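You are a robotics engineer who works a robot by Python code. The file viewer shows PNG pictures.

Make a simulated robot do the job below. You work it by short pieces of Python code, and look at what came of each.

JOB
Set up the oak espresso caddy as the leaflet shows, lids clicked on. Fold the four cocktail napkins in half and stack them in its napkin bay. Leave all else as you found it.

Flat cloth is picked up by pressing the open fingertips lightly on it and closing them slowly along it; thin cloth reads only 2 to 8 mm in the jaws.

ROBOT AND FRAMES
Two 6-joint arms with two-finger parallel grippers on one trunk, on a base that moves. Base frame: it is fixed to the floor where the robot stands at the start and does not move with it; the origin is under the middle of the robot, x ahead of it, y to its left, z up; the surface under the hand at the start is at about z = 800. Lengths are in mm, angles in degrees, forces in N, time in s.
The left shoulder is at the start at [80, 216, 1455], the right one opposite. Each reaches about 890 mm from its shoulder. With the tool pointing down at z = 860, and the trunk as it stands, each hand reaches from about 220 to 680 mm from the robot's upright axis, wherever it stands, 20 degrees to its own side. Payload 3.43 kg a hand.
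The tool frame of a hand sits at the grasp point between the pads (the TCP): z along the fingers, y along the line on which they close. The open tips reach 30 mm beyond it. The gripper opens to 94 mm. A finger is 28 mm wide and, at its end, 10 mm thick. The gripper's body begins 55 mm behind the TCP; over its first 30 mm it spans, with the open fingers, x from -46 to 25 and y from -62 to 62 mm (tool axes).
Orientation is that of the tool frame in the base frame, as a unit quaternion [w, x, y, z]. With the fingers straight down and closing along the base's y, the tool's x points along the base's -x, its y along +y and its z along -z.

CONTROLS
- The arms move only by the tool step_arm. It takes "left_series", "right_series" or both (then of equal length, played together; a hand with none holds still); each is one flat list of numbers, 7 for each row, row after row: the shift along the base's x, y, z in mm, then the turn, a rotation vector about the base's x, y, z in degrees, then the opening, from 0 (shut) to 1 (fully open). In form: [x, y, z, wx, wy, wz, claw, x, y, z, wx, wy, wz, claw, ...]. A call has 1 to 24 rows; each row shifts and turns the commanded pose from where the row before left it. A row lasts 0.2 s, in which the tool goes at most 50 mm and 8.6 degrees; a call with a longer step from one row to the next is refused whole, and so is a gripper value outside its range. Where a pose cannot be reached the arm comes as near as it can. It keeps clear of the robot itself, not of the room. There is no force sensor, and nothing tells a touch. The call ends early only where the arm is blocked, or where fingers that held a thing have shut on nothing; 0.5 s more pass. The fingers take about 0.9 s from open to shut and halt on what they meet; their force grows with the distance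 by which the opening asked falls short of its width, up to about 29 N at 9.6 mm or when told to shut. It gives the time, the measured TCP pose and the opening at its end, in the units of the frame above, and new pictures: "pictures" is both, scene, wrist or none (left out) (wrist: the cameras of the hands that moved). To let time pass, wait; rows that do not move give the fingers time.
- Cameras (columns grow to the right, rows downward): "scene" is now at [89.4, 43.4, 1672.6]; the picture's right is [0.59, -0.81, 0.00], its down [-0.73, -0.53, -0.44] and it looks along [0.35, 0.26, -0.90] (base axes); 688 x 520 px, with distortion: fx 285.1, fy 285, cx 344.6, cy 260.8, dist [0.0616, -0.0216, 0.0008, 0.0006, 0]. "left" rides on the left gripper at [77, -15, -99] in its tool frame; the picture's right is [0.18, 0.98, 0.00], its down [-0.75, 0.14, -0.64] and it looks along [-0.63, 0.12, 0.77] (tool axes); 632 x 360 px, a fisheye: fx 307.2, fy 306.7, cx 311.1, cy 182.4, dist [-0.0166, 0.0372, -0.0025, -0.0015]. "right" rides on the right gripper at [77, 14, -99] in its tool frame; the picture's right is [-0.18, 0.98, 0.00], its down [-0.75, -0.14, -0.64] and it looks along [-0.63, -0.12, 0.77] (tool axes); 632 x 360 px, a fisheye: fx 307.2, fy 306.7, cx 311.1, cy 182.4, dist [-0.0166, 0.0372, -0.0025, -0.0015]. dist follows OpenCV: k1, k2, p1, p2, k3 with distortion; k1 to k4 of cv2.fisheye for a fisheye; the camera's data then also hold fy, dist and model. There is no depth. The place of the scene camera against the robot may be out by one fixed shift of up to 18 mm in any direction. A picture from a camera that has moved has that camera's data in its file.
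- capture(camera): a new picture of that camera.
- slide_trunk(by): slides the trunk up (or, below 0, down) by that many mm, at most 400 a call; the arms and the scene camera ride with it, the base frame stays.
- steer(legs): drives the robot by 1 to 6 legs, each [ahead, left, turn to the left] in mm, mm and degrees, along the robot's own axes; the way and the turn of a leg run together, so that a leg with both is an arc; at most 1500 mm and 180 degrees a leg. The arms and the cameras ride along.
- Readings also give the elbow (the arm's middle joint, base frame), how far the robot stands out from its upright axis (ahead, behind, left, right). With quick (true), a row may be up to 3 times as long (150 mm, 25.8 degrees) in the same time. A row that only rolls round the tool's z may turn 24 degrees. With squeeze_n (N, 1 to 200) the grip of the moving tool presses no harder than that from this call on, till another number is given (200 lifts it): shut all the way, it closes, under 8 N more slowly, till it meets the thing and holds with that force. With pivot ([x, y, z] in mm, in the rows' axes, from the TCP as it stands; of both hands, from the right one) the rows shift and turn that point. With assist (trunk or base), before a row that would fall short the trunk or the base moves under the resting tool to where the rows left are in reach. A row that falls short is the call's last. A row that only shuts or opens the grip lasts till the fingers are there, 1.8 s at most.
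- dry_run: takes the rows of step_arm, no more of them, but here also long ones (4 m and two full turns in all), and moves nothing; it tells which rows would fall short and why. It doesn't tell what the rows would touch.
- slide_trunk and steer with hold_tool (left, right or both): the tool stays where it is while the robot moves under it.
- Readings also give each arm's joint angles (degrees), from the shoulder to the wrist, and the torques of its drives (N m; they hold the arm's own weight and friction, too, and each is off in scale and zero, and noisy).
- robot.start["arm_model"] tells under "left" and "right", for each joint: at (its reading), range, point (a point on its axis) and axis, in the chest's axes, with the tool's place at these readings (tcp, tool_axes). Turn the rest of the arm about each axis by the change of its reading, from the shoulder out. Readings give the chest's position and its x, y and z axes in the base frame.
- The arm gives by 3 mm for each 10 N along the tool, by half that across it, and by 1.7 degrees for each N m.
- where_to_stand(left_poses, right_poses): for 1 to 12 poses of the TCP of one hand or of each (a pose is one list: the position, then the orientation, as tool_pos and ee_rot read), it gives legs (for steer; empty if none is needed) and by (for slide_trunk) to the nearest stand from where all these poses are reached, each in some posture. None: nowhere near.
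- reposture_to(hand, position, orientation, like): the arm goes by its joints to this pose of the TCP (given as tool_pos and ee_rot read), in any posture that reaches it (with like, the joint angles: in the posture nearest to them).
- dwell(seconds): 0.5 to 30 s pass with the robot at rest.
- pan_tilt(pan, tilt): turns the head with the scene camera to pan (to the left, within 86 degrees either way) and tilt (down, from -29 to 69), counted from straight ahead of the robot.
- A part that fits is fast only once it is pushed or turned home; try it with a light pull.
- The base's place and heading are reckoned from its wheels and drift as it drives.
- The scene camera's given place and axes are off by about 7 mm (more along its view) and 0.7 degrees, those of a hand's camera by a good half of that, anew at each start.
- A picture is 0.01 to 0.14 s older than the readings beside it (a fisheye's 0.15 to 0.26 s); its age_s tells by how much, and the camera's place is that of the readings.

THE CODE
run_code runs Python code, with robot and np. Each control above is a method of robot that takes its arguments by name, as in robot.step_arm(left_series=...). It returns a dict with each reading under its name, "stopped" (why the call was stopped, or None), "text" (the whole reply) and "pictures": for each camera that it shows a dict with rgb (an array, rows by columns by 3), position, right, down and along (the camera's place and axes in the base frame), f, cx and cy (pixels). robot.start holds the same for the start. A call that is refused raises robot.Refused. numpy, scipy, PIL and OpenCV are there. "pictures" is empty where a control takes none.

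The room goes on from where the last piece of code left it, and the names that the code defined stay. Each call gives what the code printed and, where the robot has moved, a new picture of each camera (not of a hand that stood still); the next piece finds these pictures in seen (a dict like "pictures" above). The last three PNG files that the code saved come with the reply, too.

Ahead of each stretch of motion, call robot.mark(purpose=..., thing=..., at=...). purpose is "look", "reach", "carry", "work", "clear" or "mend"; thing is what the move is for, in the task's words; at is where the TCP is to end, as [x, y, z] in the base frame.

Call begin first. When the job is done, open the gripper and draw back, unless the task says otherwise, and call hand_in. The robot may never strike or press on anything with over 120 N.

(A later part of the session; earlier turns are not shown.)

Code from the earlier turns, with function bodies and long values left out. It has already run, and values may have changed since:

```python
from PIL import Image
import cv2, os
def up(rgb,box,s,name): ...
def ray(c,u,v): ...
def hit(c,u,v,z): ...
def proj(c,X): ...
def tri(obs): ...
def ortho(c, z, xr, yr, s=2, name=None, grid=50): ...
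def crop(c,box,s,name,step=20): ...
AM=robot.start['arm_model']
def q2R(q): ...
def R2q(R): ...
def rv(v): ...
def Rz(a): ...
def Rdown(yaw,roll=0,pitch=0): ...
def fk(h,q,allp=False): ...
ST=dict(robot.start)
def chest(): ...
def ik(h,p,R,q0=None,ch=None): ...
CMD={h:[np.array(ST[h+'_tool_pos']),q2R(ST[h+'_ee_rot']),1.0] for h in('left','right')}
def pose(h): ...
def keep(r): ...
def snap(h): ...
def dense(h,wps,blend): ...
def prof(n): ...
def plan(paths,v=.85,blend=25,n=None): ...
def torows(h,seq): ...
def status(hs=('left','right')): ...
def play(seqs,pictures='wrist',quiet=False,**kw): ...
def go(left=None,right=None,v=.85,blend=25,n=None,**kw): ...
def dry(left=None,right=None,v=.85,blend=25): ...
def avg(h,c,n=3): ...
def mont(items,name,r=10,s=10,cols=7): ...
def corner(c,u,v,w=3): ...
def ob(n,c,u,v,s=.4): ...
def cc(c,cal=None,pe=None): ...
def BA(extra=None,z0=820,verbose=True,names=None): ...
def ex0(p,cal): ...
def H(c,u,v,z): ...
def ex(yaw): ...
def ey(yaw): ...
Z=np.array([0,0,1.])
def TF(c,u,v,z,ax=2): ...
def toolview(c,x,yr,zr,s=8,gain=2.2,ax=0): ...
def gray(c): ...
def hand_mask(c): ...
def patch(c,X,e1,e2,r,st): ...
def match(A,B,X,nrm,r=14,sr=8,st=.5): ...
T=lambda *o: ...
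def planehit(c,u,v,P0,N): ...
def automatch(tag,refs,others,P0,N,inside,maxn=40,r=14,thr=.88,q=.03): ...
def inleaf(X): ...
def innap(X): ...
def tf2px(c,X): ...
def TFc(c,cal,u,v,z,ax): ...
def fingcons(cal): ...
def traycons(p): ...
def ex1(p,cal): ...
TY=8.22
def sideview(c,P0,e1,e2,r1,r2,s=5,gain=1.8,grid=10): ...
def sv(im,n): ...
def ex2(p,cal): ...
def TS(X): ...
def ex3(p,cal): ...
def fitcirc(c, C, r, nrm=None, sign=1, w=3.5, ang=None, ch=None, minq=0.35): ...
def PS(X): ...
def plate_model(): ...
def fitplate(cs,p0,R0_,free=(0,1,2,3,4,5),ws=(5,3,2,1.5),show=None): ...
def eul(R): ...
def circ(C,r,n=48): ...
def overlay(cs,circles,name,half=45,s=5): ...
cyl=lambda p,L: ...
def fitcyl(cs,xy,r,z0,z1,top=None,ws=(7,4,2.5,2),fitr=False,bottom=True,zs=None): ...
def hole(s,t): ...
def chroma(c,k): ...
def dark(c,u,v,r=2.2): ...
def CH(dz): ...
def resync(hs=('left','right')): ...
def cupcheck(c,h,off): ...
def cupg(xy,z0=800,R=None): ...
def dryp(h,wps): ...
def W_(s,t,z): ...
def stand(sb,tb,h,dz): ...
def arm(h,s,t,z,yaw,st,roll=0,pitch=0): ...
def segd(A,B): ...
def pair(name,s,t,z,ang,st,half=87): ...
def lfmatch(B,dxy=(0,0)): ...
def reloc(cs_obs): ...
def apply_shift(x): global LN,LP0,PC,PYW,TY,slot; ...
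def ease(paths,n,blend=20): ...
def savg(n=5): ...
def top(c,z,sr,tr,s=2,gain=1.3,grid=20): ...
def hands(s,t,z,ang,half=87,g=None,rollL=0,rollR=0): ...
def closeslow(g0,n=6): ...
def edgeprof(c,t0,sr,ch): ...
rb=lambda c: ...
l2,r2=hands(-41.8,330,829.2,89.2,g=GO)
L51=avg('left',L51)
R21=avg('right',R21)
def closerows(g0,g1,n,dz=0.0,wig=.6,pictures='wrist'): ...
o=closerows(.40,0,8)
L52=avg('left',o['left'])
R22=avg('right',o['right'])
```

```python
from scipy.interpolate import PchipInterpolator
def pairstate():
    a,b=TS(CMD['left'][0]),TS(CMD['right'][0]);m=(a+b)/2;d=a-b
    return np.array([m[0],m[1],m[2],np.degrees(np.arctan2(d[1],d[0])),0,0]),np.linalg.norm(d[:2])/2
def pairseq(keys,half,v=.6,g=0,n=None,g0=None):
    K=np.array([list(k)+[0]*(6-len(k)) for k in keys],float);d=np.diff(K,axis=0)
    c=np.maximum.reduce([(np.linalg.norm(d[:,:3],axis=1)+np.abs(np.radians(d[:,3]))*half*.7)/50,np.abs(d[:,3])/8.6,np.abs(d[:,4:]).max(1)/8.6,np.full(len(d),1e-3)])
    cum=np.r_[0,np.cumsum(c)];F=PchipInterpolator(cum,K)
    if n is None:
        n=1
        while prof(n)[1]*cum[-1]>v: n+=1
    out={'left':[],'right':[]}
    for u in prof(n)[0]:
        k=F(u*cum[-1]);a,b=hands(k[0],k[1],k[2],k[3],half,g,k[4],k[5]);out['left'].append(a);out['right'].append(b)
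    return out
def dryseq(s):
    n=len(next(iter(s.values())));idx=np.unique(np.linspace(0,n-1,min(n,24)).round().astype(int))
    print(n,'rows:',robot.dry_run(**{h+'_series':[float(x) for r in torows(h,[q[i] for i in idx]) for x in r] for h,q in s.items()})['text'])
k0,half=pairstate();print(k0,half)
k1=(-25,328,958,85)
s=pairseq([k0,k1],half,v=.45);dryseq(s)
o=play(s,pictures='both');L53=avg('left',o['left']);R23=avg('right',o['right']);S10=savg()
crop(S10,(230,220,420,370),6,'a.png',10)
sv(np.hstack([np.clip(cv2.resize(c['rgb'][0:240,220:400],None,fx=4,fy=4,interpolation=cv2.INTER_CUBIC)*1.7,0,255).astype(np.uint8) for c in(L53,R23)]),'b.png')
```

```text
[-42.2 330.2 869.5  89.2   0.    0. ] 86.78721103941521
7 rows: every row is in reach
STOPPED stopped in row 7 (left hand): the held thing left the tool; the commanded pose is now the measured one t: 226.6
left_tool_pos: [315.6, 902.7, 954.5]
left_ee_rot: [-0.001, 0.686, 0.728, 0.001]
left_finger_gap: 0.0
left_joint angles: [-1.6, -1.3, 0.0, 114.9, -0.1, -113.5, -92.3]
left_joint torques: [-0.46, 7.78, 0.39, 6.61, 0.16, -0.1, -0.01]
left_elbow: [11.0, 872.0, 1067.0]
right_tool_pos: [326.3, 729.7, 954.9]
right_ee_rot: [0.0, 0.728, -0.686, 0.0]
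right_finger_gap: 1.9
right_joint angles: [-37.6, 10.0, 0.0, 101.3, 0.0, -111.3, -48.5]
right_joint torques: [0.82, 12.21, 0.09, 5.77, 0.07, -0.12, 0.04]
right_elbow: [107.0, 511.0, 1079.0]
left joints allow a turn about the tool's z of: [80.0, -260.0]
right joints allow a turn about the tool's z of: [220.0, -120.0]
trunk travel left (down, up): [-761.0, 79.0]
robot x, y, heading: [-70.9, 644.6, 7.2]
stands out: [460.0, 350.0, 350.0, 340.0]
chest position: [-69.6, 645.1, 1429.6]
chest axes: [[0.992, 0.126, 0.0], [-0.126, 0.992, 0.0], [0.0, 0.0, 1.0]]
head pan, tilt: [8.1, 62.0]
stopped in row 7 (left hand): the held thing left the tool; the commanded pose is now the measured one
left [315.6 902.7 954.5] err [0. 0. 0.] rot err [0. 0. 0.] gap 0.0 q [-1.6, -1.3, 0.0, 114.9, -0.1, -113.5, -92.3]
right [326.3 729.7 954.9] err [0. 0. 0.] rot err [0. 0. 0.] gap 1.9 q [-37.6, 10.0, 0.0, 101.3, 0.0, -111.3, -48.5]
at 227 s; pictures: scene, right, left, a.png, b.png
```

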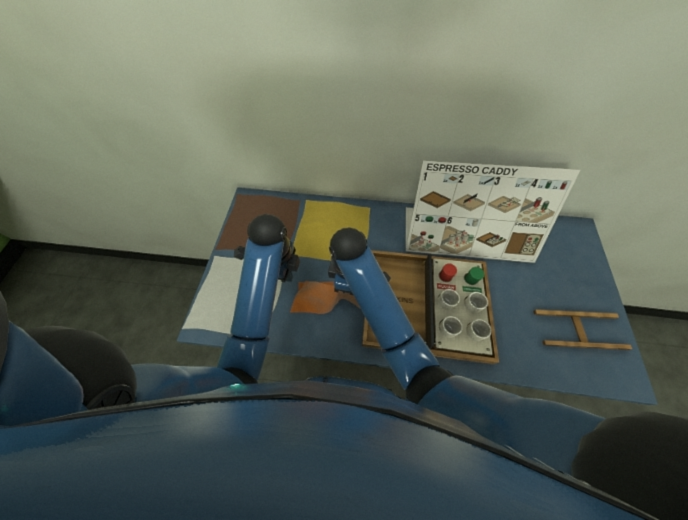

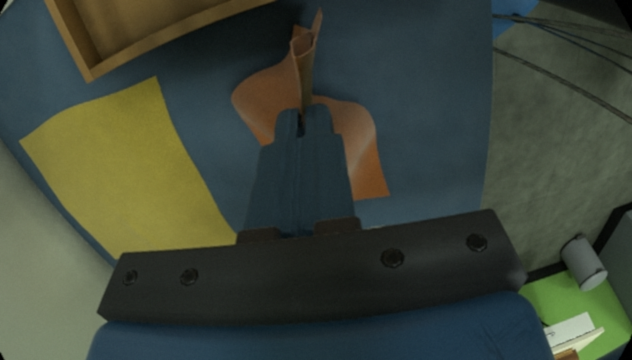

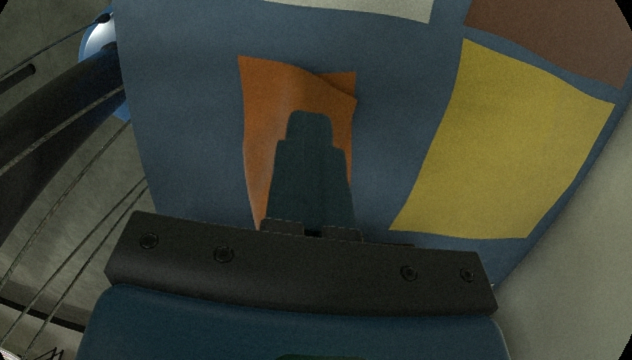

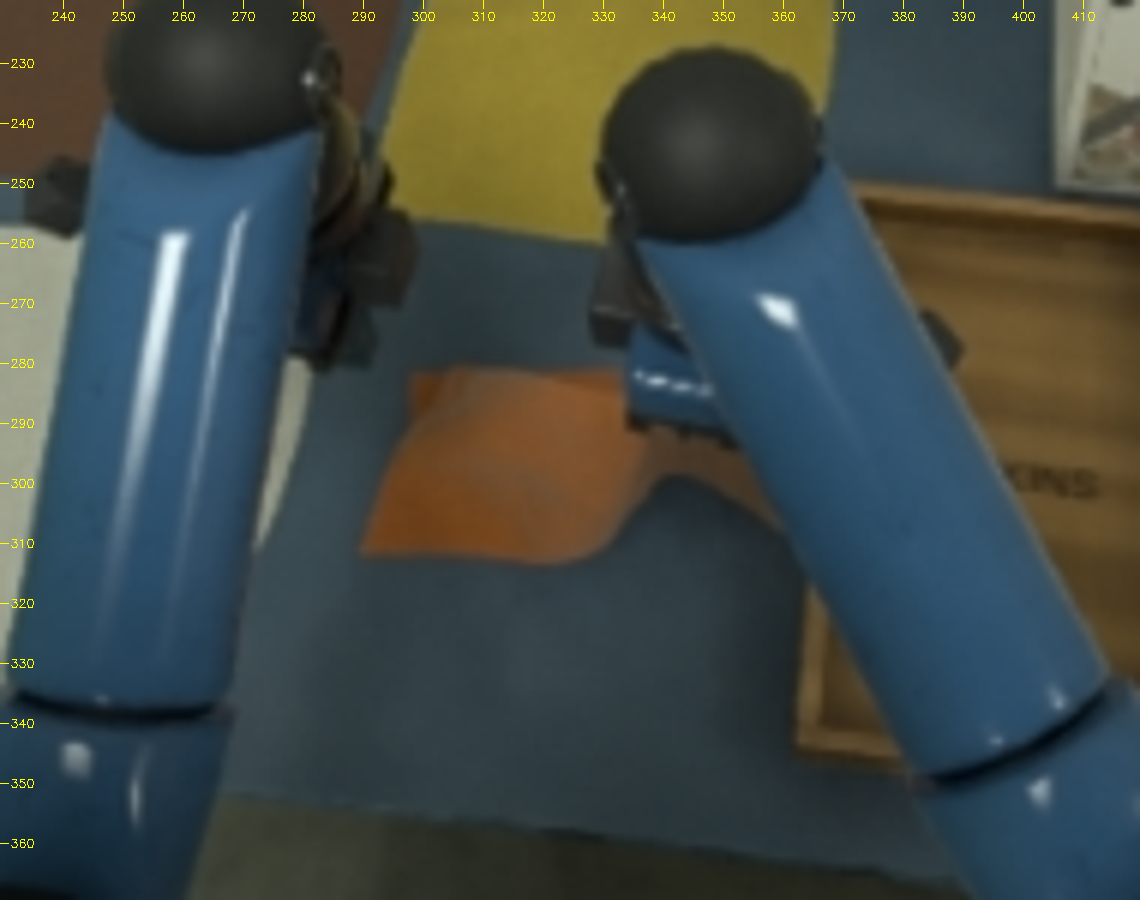

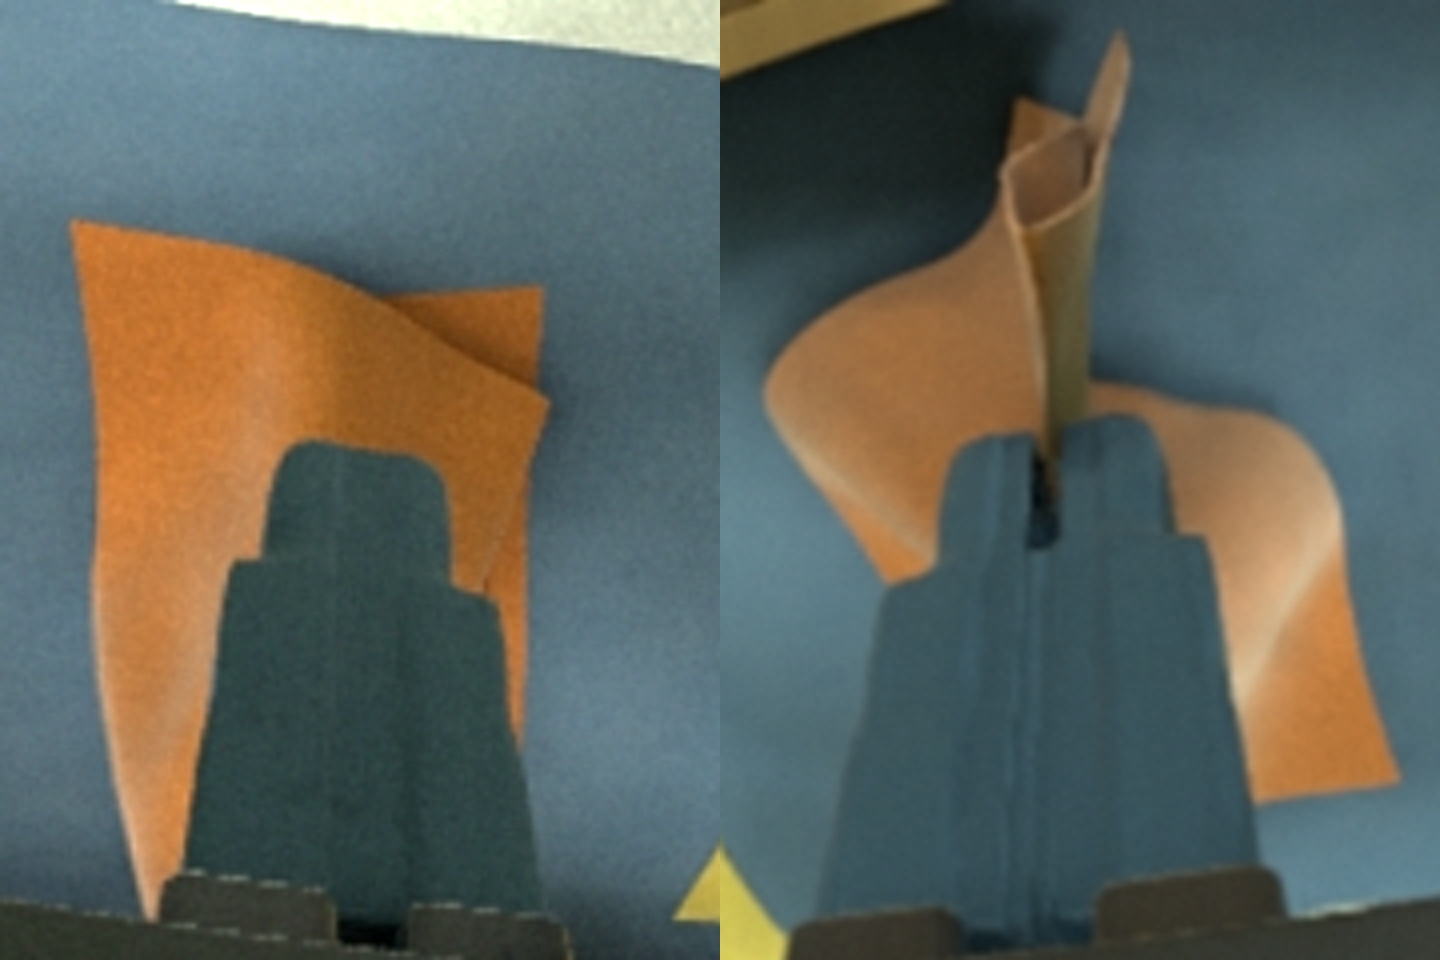

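```python
keep(robot.dwell(seconds=.5));resync();status()
L53=avg('left',snap('left'));R23=avg('right',snap('right'))
for n_,u,v in[('crest end',238.5,55.5),('lower corner',355.5,72),('upper corner',357,100)]: print(n_,TS(H(L53,u,v,802)))
print('R',TS(H(R23,387.5,195,802)),TS(pose('right')[0]))
sv(np.hstack([top(c,802,(-200,130),(160,470),2.3,1.6,20) for c in(L53,R23)]),'a.png')
sv(top(S10,802,(-200,130),(160,470),3,1.6,20),'b.png')
```

```text
left [315.8 902.8 954.2] err [0. 0. 0.] rot err [0. 0. 0.] gap 0.0 q [-1.5, -1.3, 0.0, 114.8, -0.1, -113.5, -92.3]
right [326.4 729.8 954.5] err [0. 0. 0.] rot err [0. 0. 0.] gap 1.9 q [-37.7, 10.0, 0.0, 101.3, 0.0, -111.2, -48.5]
crest end [-79.8 417.7 802. ]
lower corner [ 21.3 411.8 802. ]
upper corner [ 27.4 385.1 802. ]
R [-78.5 414.  802. ] [-33.  241.6 954.5]
at 228 s; pictures: scene, a.png, b.png
```

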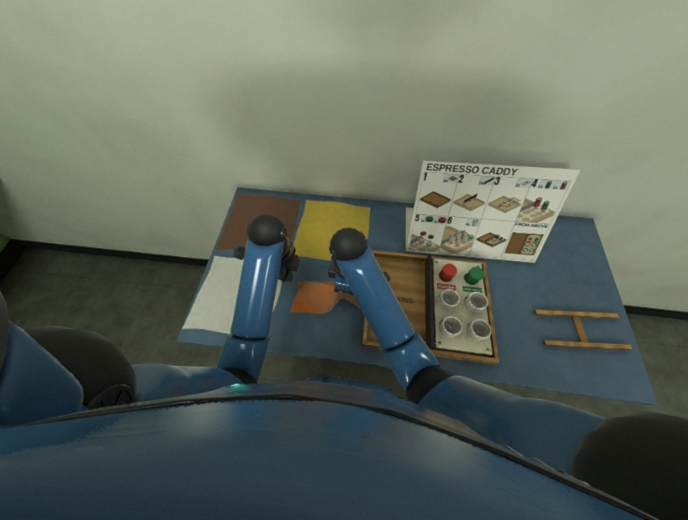

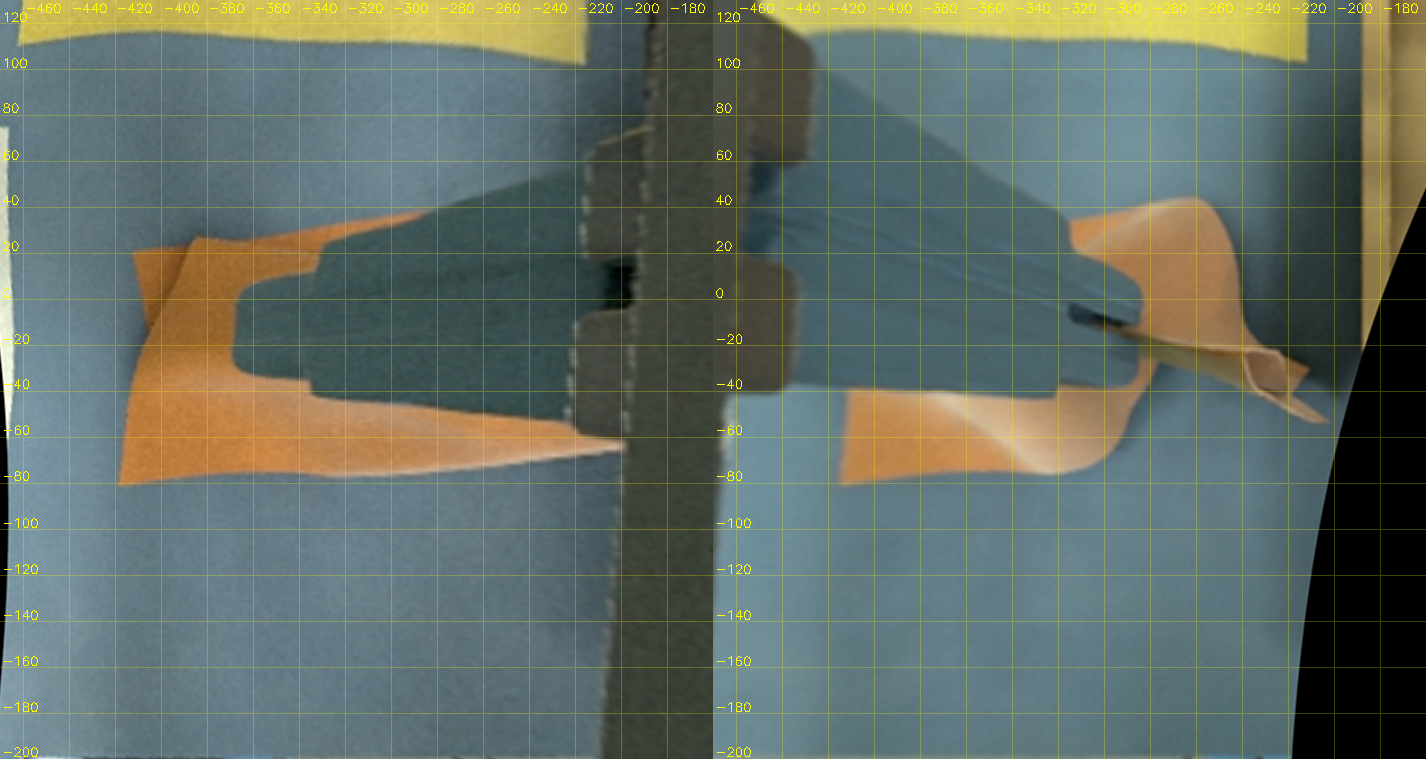

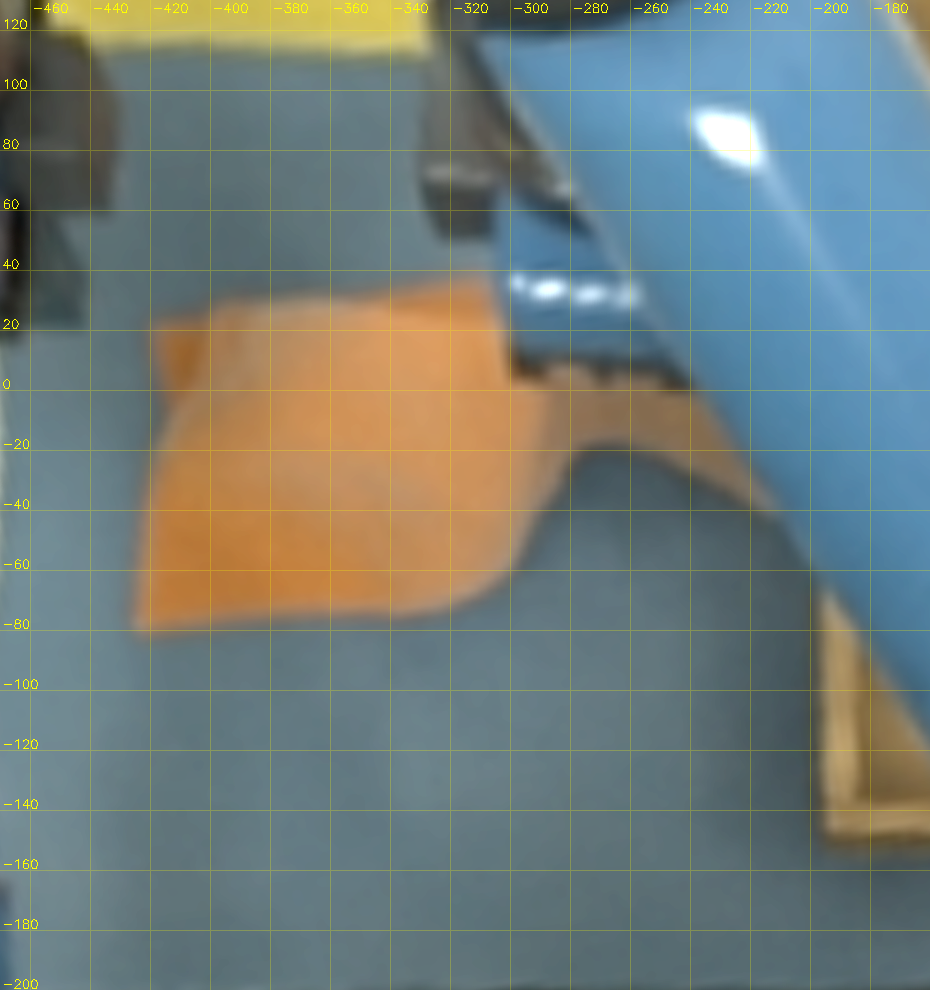

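```python
robot.mark(purpose="mend",thing="orange napkin",at=list(W_(10,365,870)))
tgt=W_(15,410,945);Rt=Rdown(TY-100)
dry(left=[(tgt,Rt,.75)])
s=plan({'left':[(tgt,Rt,.75)]},n=6);s['left']=[(p,R,.75) for p,R,g in s['left']]
o=play(s);L54=avg('left',o['left'])
crop(L54,(180,0,440,250),5,'a.png',10)
im=np.array(Image.open('a.png'));sv(np.clip(im*1.7,0,255).astype(np.uint8),'a.png')
```

```text
every row is in reach
left [350.5 903.  944.8] err [ 0.1 -0.2 -0.2] rot err [ 0.2 -0.1  0. ] gap 70.1 q [-2.1, 3.5, 0.0, 107.6, -0.2, -110.9, -97.1]
at 229 s; pictures: scene, left, a.png
```

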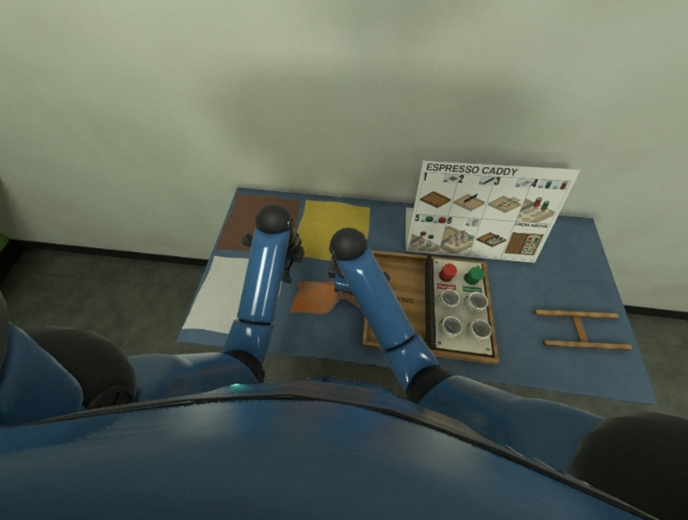

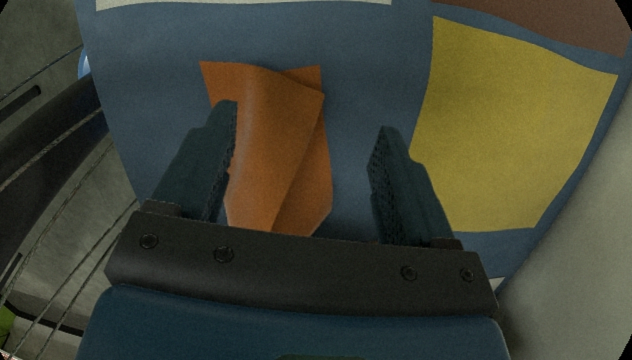

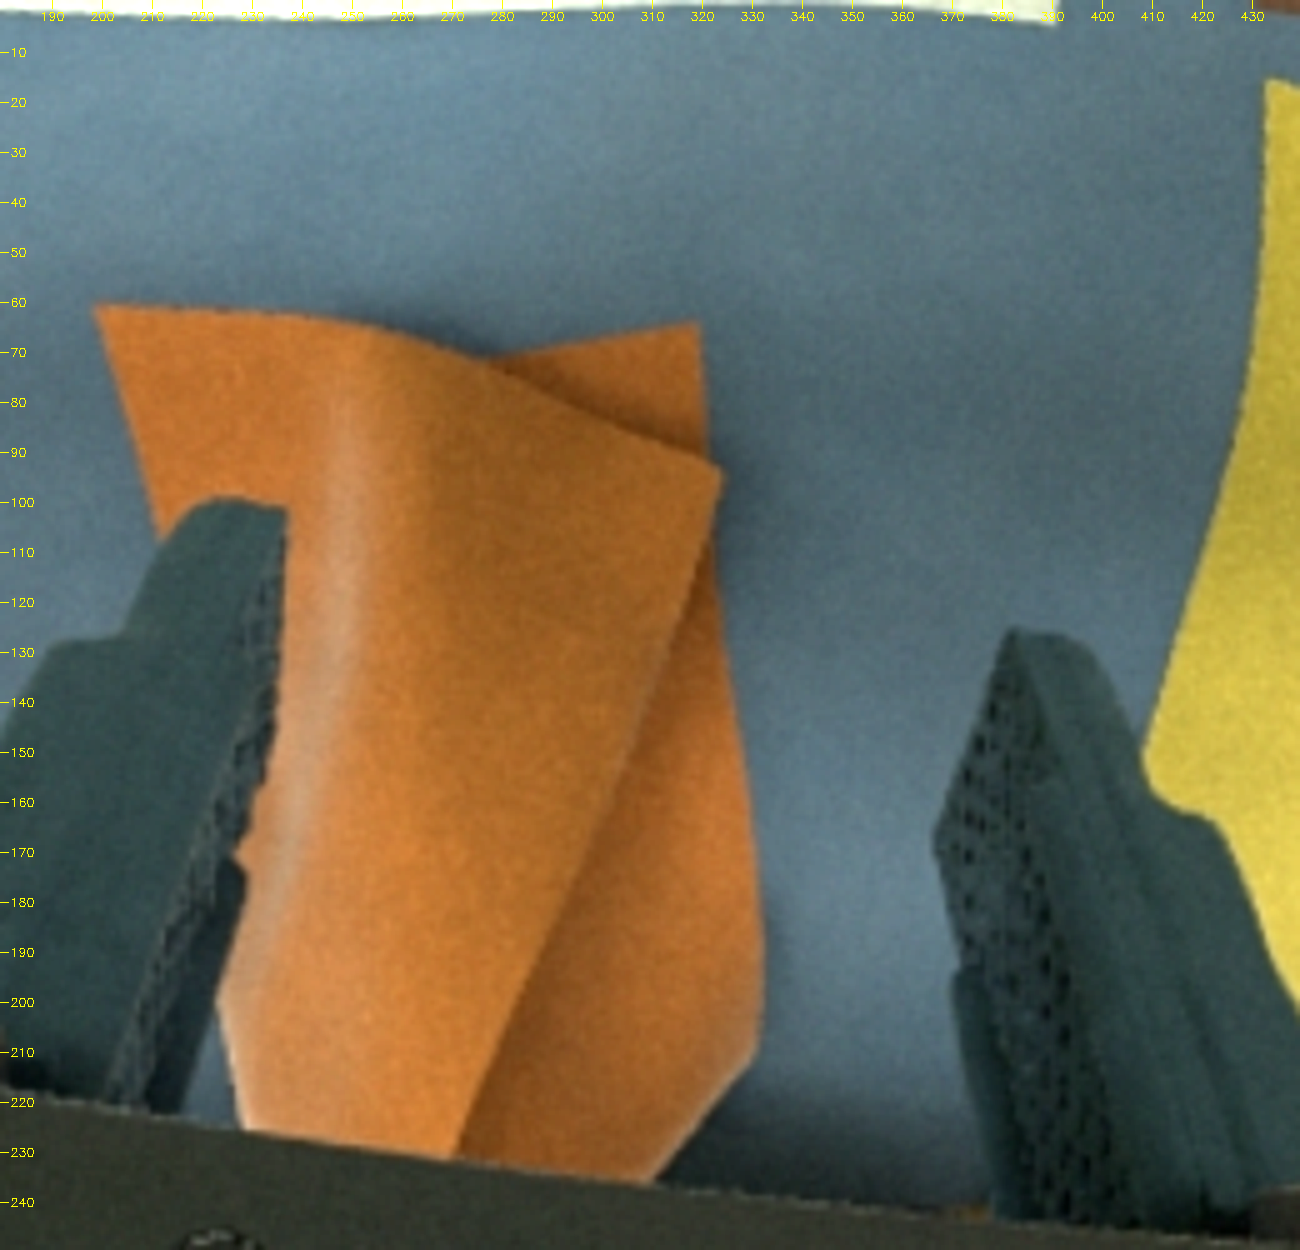

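```python
status()
```

```text
left [350.5 903.  944.8] err [ 0.1 -0.2 -0.2] rot err [ 0.2 -0.1  0. ] gap 70.1 q [-2.1, 3.5, 0.0, 107.6, -0.2, -110.9, -97.1]
right [326.5 729.8 954.4] err [ 0.1  0.  -0.1] rot err [0. 0. 0.] gap 1.9 q [-37.7, 10.0, 0.0, 101.3, 0.0, -111.2, -48.5]
at 229 s; pictures: none, as the robot has not moved
```

```python
crop(L54,(100,0,560,360),2.6,'a.png')
crop(L53,(100,0,560,360),2.6,'b.png')
S11=savg()
crop(S11,(150,150,520,440),3,'c.png')
print(TS(L54['position']),TS(L53['position']),TS(S11['position']))
```

```text
[  13.4  488.9 1043.9] [ -28.   493.2 1052.9] [-330.6  222.4 1649.9]
at 229 s; pictures: a.png, b.png, c.png
```

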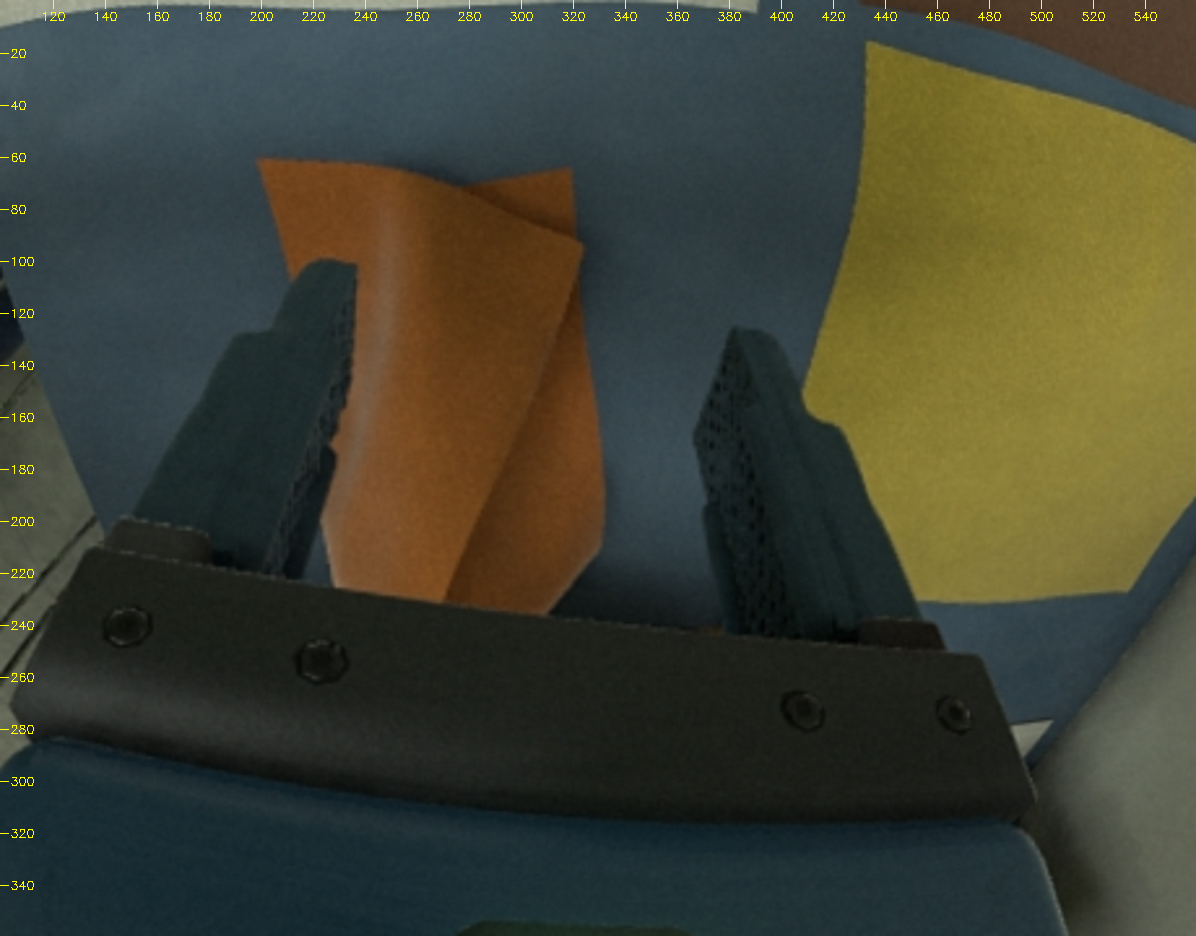

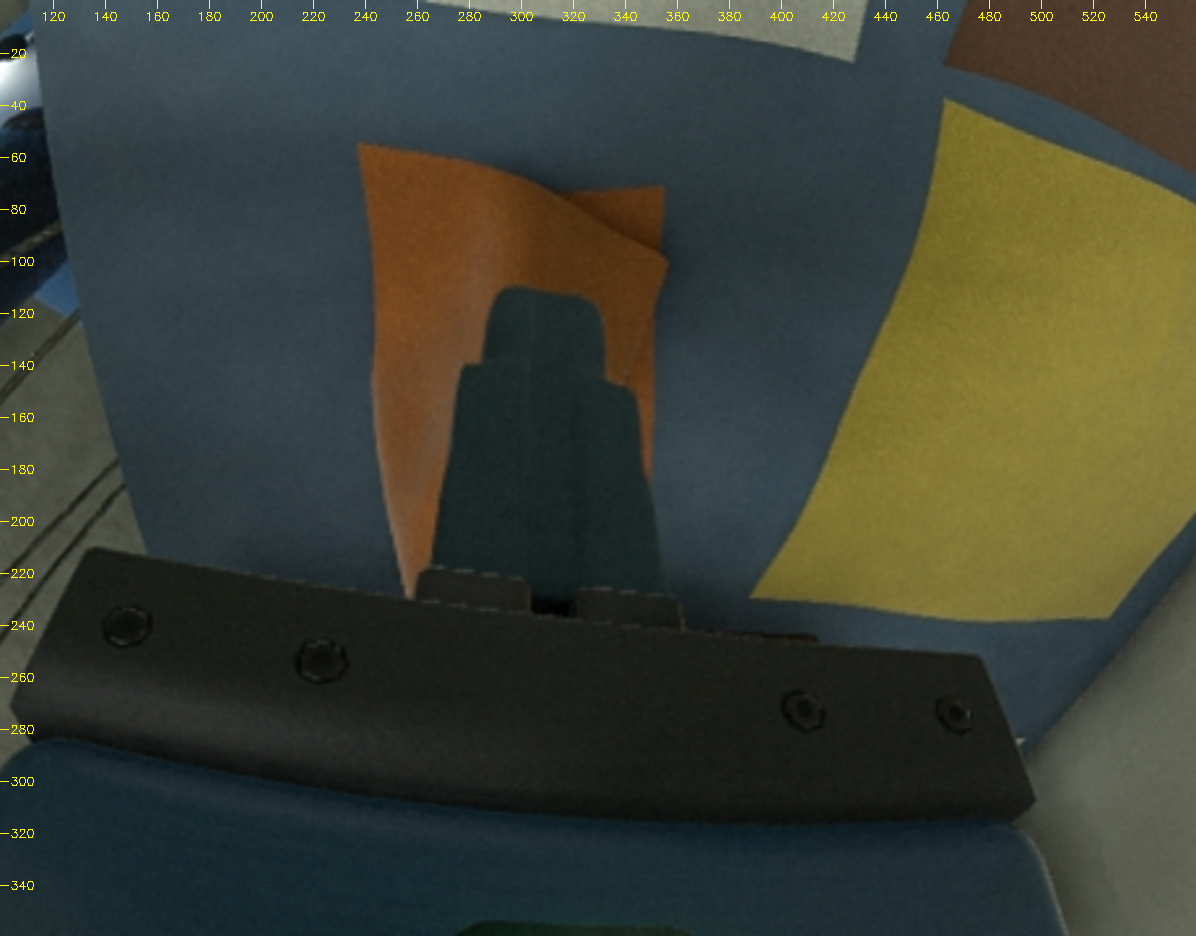

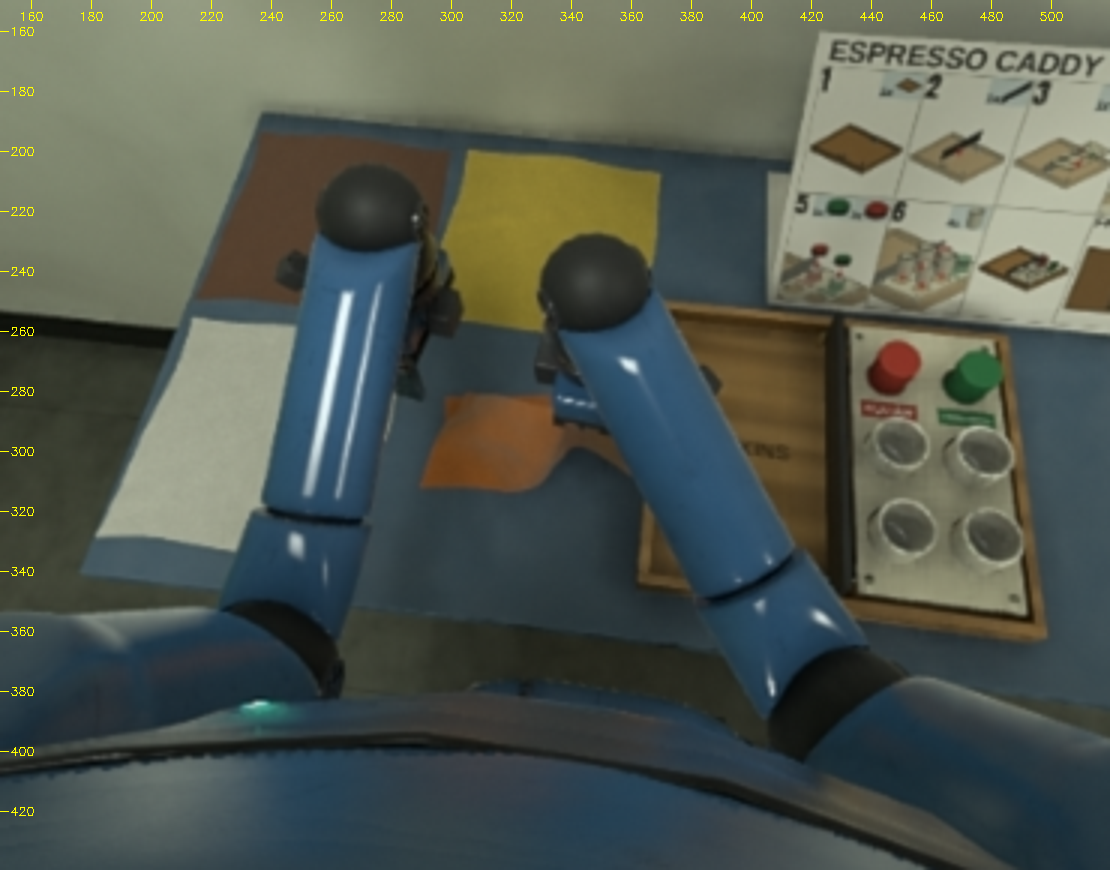

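```python
for nm,a,b in [('C0',(323.5,94),(356.5,100)),('A',(198.5,61),(237.5,54.5)),('D',(319.5,64.5),(355,71))]:
    X=T((L54,*a),(L53,*b)); print(nm,X, TS(X[0] if isinstance(X,tuple) else X))
crop(R23,(100,0,560,360),2.4,'a.png')
# ridge rays in L54
for uv in [(323.5,94),(312,127),(300,158),(290,181),(280,206),(270,231)]:
    print(uv,[np.round(TS(H(L54,*uv,z))[:2]).tolist() for z in (805,825,845,865,885,905,925)])
print()
for uv in [(356.5,100),(350,118),(344,135),(340,144)]:
    print(uv,[np.round(TS(H(L53,*uv,z))[:2]).tolist() for z in (805,825,845,865,885,905,925)])
crop(L53,(300,60,400,200),7,'b.png',10)
```

```text
C0 (array([367.8, 877.2, 794. ]), [array([0. , 0.2]), array([ 0. , -0.2])]) [ 28.6 381.8 794. ]
A (array([251.5, 893.1, 785. ]), [array([0. , 0.4]), array([ 0.1, -0.4])]) [-84.3 413.8 785. ]
D (array([360.8, 899.9, 779.8]), [array([ 0. , -0.1]), array([-0. ,  0.1])]) [ 24.9 405.3 779.8]
(323.5, 94) [[28.0, 387.0], [27.0, 395.0], [26.0, 404.0], [25.0, 413.0], [24.0, 421.0], [23.0, 430.0], [22.0, 439.0]]
(312, 127) [[19.0, 354.0], [18.0, 365.0], [18.0, 377.0], [18.0, 388.0], [18.0, 399.0], [17.0, 411.0], [17.0, 422.0]]
(300, 158) [[8.0, 320.0], [8.0, 334.0], [9.0, 348.0], [10.0, 362.0], [10.0, 376.0], [11.0, 391.0], [12.0, 405.0]]
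(290, 181) [[-3.0, 291.0], [-1.0, 307.0], [0.0, 324.0], [2.0, 340.0], [3.0, 357.0], [5.0, 374.0], [6.0, 390.0]]
(280, 206) [[-15.0, 255.0], [-13.0, 274.0], [-10.0, 294.0], [-8.0, 313.0], [-5.0, 333.0], [-3.0, 352.0], [0.0, 372.0]]
(270, 231) [[-30.0, 212.0], [-26.0, 235.0], [-22.0, 258.0], [-19.0, 281.0], [-15.0, 304.0], [-11.0, 328.0], [-7.0, 351.0]]

(356.5, 100) [[26.0, 386.0], [22.0, 395.0], [18.0, 404.0], [14.0, 413.0], [10.0, 421.0], [5.0, 430.0], [1.0, 439.0]]
(350, 118) [[24.0, 367.0], [20.0, 378.0], [16.0, 388.0], [12.0, 398.0], [8.0, 408.0], [4.0, 419.0], [-0.0, 429.0]]
(344, 135) [[21.0, 348.0], [17.0, 360.0], [14.0, 372.0], [10.0, 384.0], [6.0, 395.0], [2.0, 407.0], [-2.0, 419.0]]
(340, 144) [[19.0, 338.0], [15.0, 350.0], [12.0, 363.0], [8.0, 376.0], [5.0, 388.0], [1.0, 401.0], [-3.0, 413.0]]
at 229 s; pictures: a.png, b.png
```

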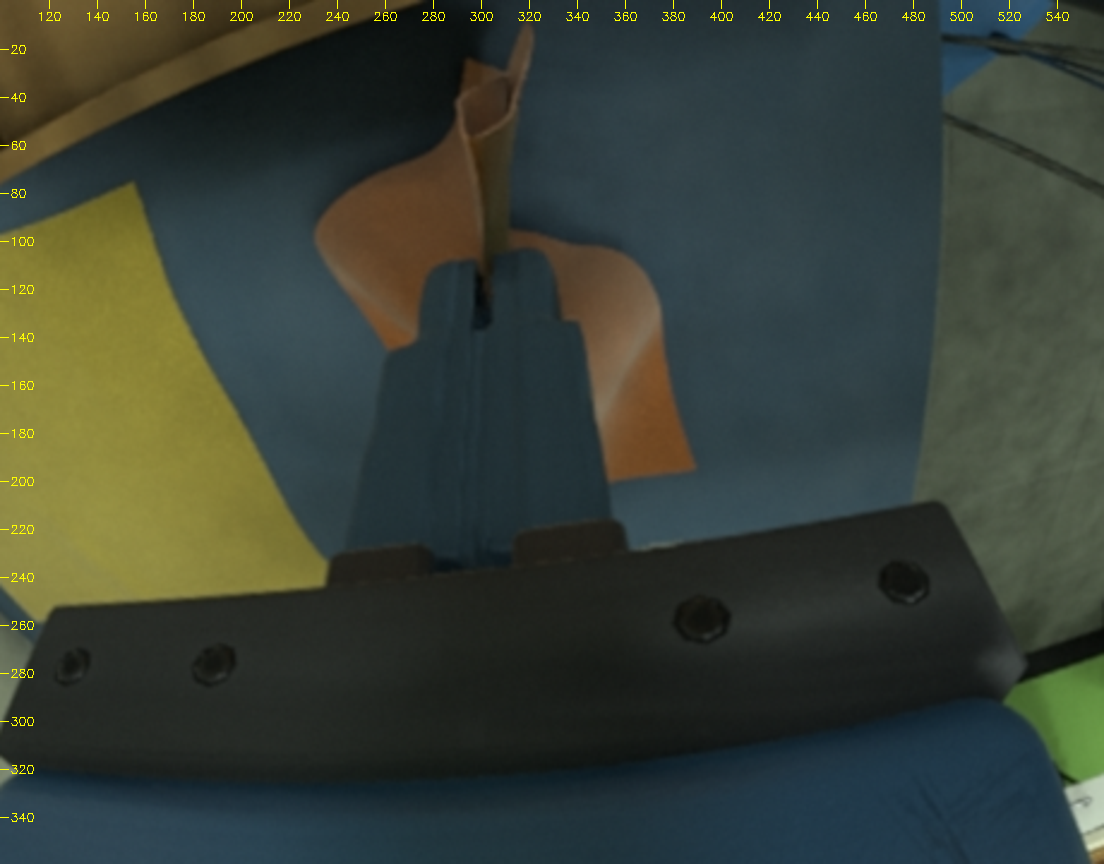

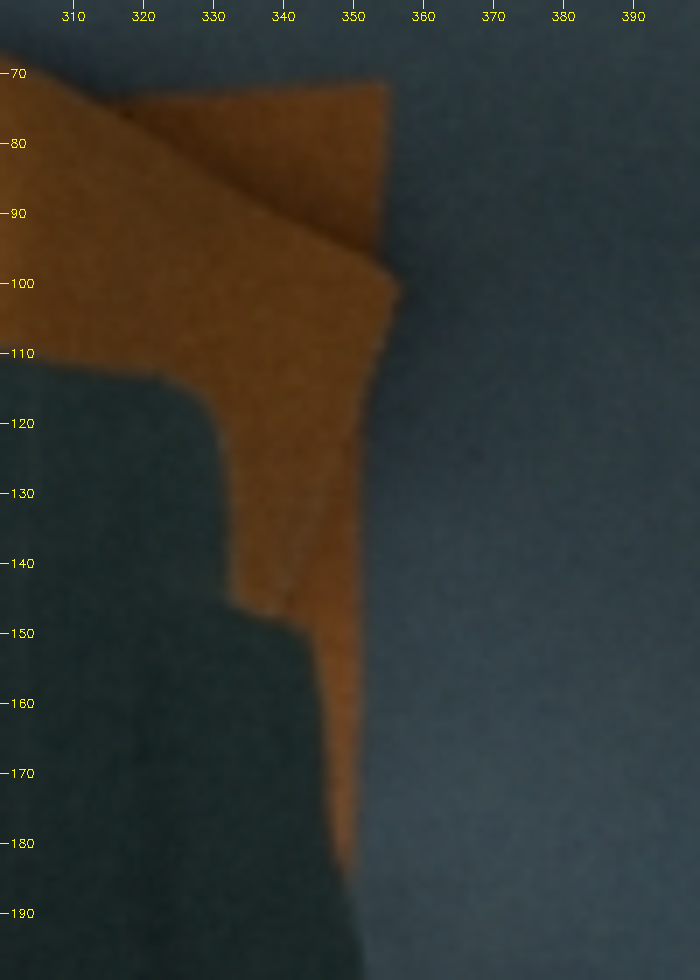

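```python
def V_(v): return v[0]*ex(TY)+v[1]*ey(TY)+v[2]*Z
un=lambda v: np.array(v,float)/np.linalg.norm(v)
C0=np.array([27.5,390,812.]);PR=np.array([-36,255,940.])
d=un(PR-C0);e=un(np.array([-107.5,27,-11.]));e=un(e-d*(e@d));n_=np.cross(d,e);print(d,e,n_)
def rpose(L,phi,back=12,xl=1.0):
    a=np.cos(np.radians(phi))*e+np.sin(np.radians(phi))*n_
    x=-d;y=np.cross(a,x)
    R=np.stack([V_(x),V_(y),V_(a)],1)
    p=C0+d*L-a*back
    return W_(*p),R
cp,cR=chest();print(cp)
for phi in (45,55,65,75):
    p,R=rpose(48,phi)
    for dz in (0,50,100):
        q,er=ik('left',p,R,ch=(cp+Z*dz,cR))
        print(phi,dz,np.round(TS(p)),np.round(q),er)
print(AM['left']['range'])
```

```text
[-0.3 -0.7  0.7] [-0.9  0.3 -0.2] [-0.1 -0.7 -0.7]
[ -69.2  645.2 1429.6]
45 0 [ 21. 360. 851.] [  -1.   44.    0.   12.   17. -103. -129.] 4.2
45 50 [ 21. 360. 851.] [  -1.   41.    0.   12.   16.  -95. -130.] 25.7
45 100 [ 21. 360. 851.] [  -1.   38.    0.   12.   16.  -86. -131.] 48.5
55 0 [ 19. 361. 852.] [   2.   30.    0.   41.   23. -111. -125.] 0.0
55 50 [ 19. 361. 852.] [   2.   40.    0.   12.   21.  -92. -132.] 8.0
55 100 [ 19. 361. 852.] [   2.   37.    0.   12.   21.  -83. -133.] 31.2
65 0 [ 18. 363. 852.] [   5.   22.    0.   56.   28. -110. -122.] 0.0
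65 50 [ 18. 363. 852.] [   5.   28.    0.   36.   26.  -98. -129.] 0.0
65 100 [ 18. 363. 852.] [   5.   36.    0.   12.   26.  -80. -135.] 14.7
75 0 [ 16. 364. 852.] [   8.   15.    0.   66.   33. -106. -121.] 0.0
75 50 [ 16. 364. 852.] [   8.   19.    0.   51.   32.  -97. -127.] 0.0
75 100 [ 16. 364. 852.] [   8.   32.    0.   18.   32.  -79. -138.] 0.0
[[-107.0, 107.0], [-66.0, 124.0], [0.0, 0.0], [2.0, 147.0], [-164.0, 164.0], [-115.0, 115.0], [-172.0, 172.0]]
at 229 s; pictures: none, as the robot has not moved
```

```python
p0,R0=rpose(50,58,back=12+33)
path=[(p0,R0,40/94)]
s=plan({'left':path},.6)
q=ST['left_joint angles'];ok=True
for p,R,g in s['left']:
    q,er=ik('left',p,R,q);print(np.round(TS(p)),np.round(q),er);ok&=er<1
dryseq(s)
```

```text
[ 16. 409. 942.] [  -1.    4.    0.  106.    1. -112.  -98.] 0.0
[ 18. 406. 937.] [  -0.    6.    0.  103.    4. -113. -100.] 0.0
[ 20. 402. 930.] [   1.    7.    0.   99.    7. -114. -102.] 0.0
[ 22. 399. 924.] [   2.    9.    0.   95.   10. -115. -104.] 0.0
[ 24. 395. 917.] [   2.   11.    0.   91.   13. -115. -106.] 2.0
[ 26. 392. 910.] [   3.   13.    0.   86.   16. -115. -108.] 4.6
[ 29. 388. 903.] [   3.   15.    0.   80.   18. -115. -111.] 6.6
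[ 31. 384. 897.] [   4.   18.    0.   73.   20. -115. -114.] 7.6
[ 33. 381. 890.] [   4.   21.    0.   65.   22. -115. -117.] 7.3
[ 35. 377. 883.] [   4.   25.    0.   57.   23. -115. -120.] 4.6
[ 37. 375. 879.] [   4.   28.    0.   50.   24. -115. -122.] 0.8
[ 37. 374. 877.] [   4.   29.    0.   47.   24. -115. -124.] 0.0
12 rows: left hand would fall short: row 6, 9 (row 6: joint 5 at its end (1 is at the shoulder); short by 6.0 mm and 5.0 degrees; another posture of the arm reaches the last pose; with assist the robot looks for a place from which the rows are in reach)
at 229 s; pictures: scene
```

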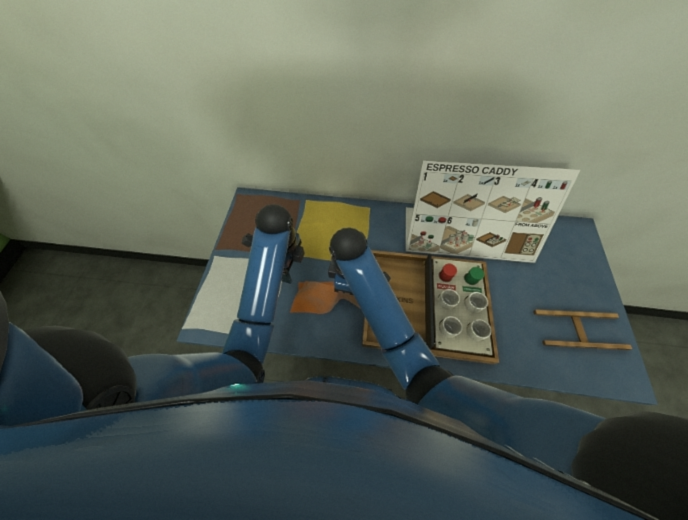

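```python
def chk(s,h='left',verbose=True):
    q=ST[h+'_joint angles'];m=0;w=0
    for p,R,g in s[h]:
        q,er=ik(h,p,R,q);m=max(m,er);w=max(w,abs(q[5]))
        if verbose: print(np.round(TS(p)),np.round(q),er)
    return m,round(w,1)
for phi in (58,62,66):
    p0,R0=rpose(50,phi,back=12+33)
    pm,Rm=rpose(50,85,back=12+45)
    pm=W_(30,392,892)
    s=plan({'left':[(pm,Rm,50/94),(p0,R0,40/94)]},.6)
    print(phi,chk(s,verbose=False),len(s['left']))
```

```text
58 (0, np.float64(114.8)) 16
62 (0, np.float64(114.6)) 15
66 (0, np.float64(113.9)) 14
at 229 s; pictures: none, as the robot has not moved
```

```python
def dryok(s):
    n=len(next(iter(s.values())));idx=np.unique(np.linspace(0,n-1,min(n,24)).round().astype(int))
    t=robot.dry_run(**{h+'_series':[float(x) for r in torows(h,[q[i] for i in idx]) for x in r] for h,q in s.items()})['text']
    print(n,'rows:',t);return 'short' not in t
p0,R0=rpose(50,63,back=12+33)
pm,Rm=rpose(50,88,back=12+45);pm=W_(30,391,890)
s=plan({'left':[(pm,Rm,50/94),(p0,R0,40/94)]},.65)
print(chk(s,verbose=False))
if dryok(s):
    robot.mark(purpose='mend',thing='orange napkin',at=[float(x) for x in p0])
    o=play(s);L55=avg('left',o['left']);crop(L55,(100,0,560,360),2.6,'a.png')
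```

```text
(0, np.float64(114.5))
14 rows: every row is in reach
left [374.8 871.9 878. ] err [ 0.6 -0.4  0.5] rot err [-0.   0.   0.1] gap 41.2 q [5.6, 25.2, 0.0, 55.3, 27.0, -114.5, -121.9]
at 232 s; pictures: scene, left, a.png
```

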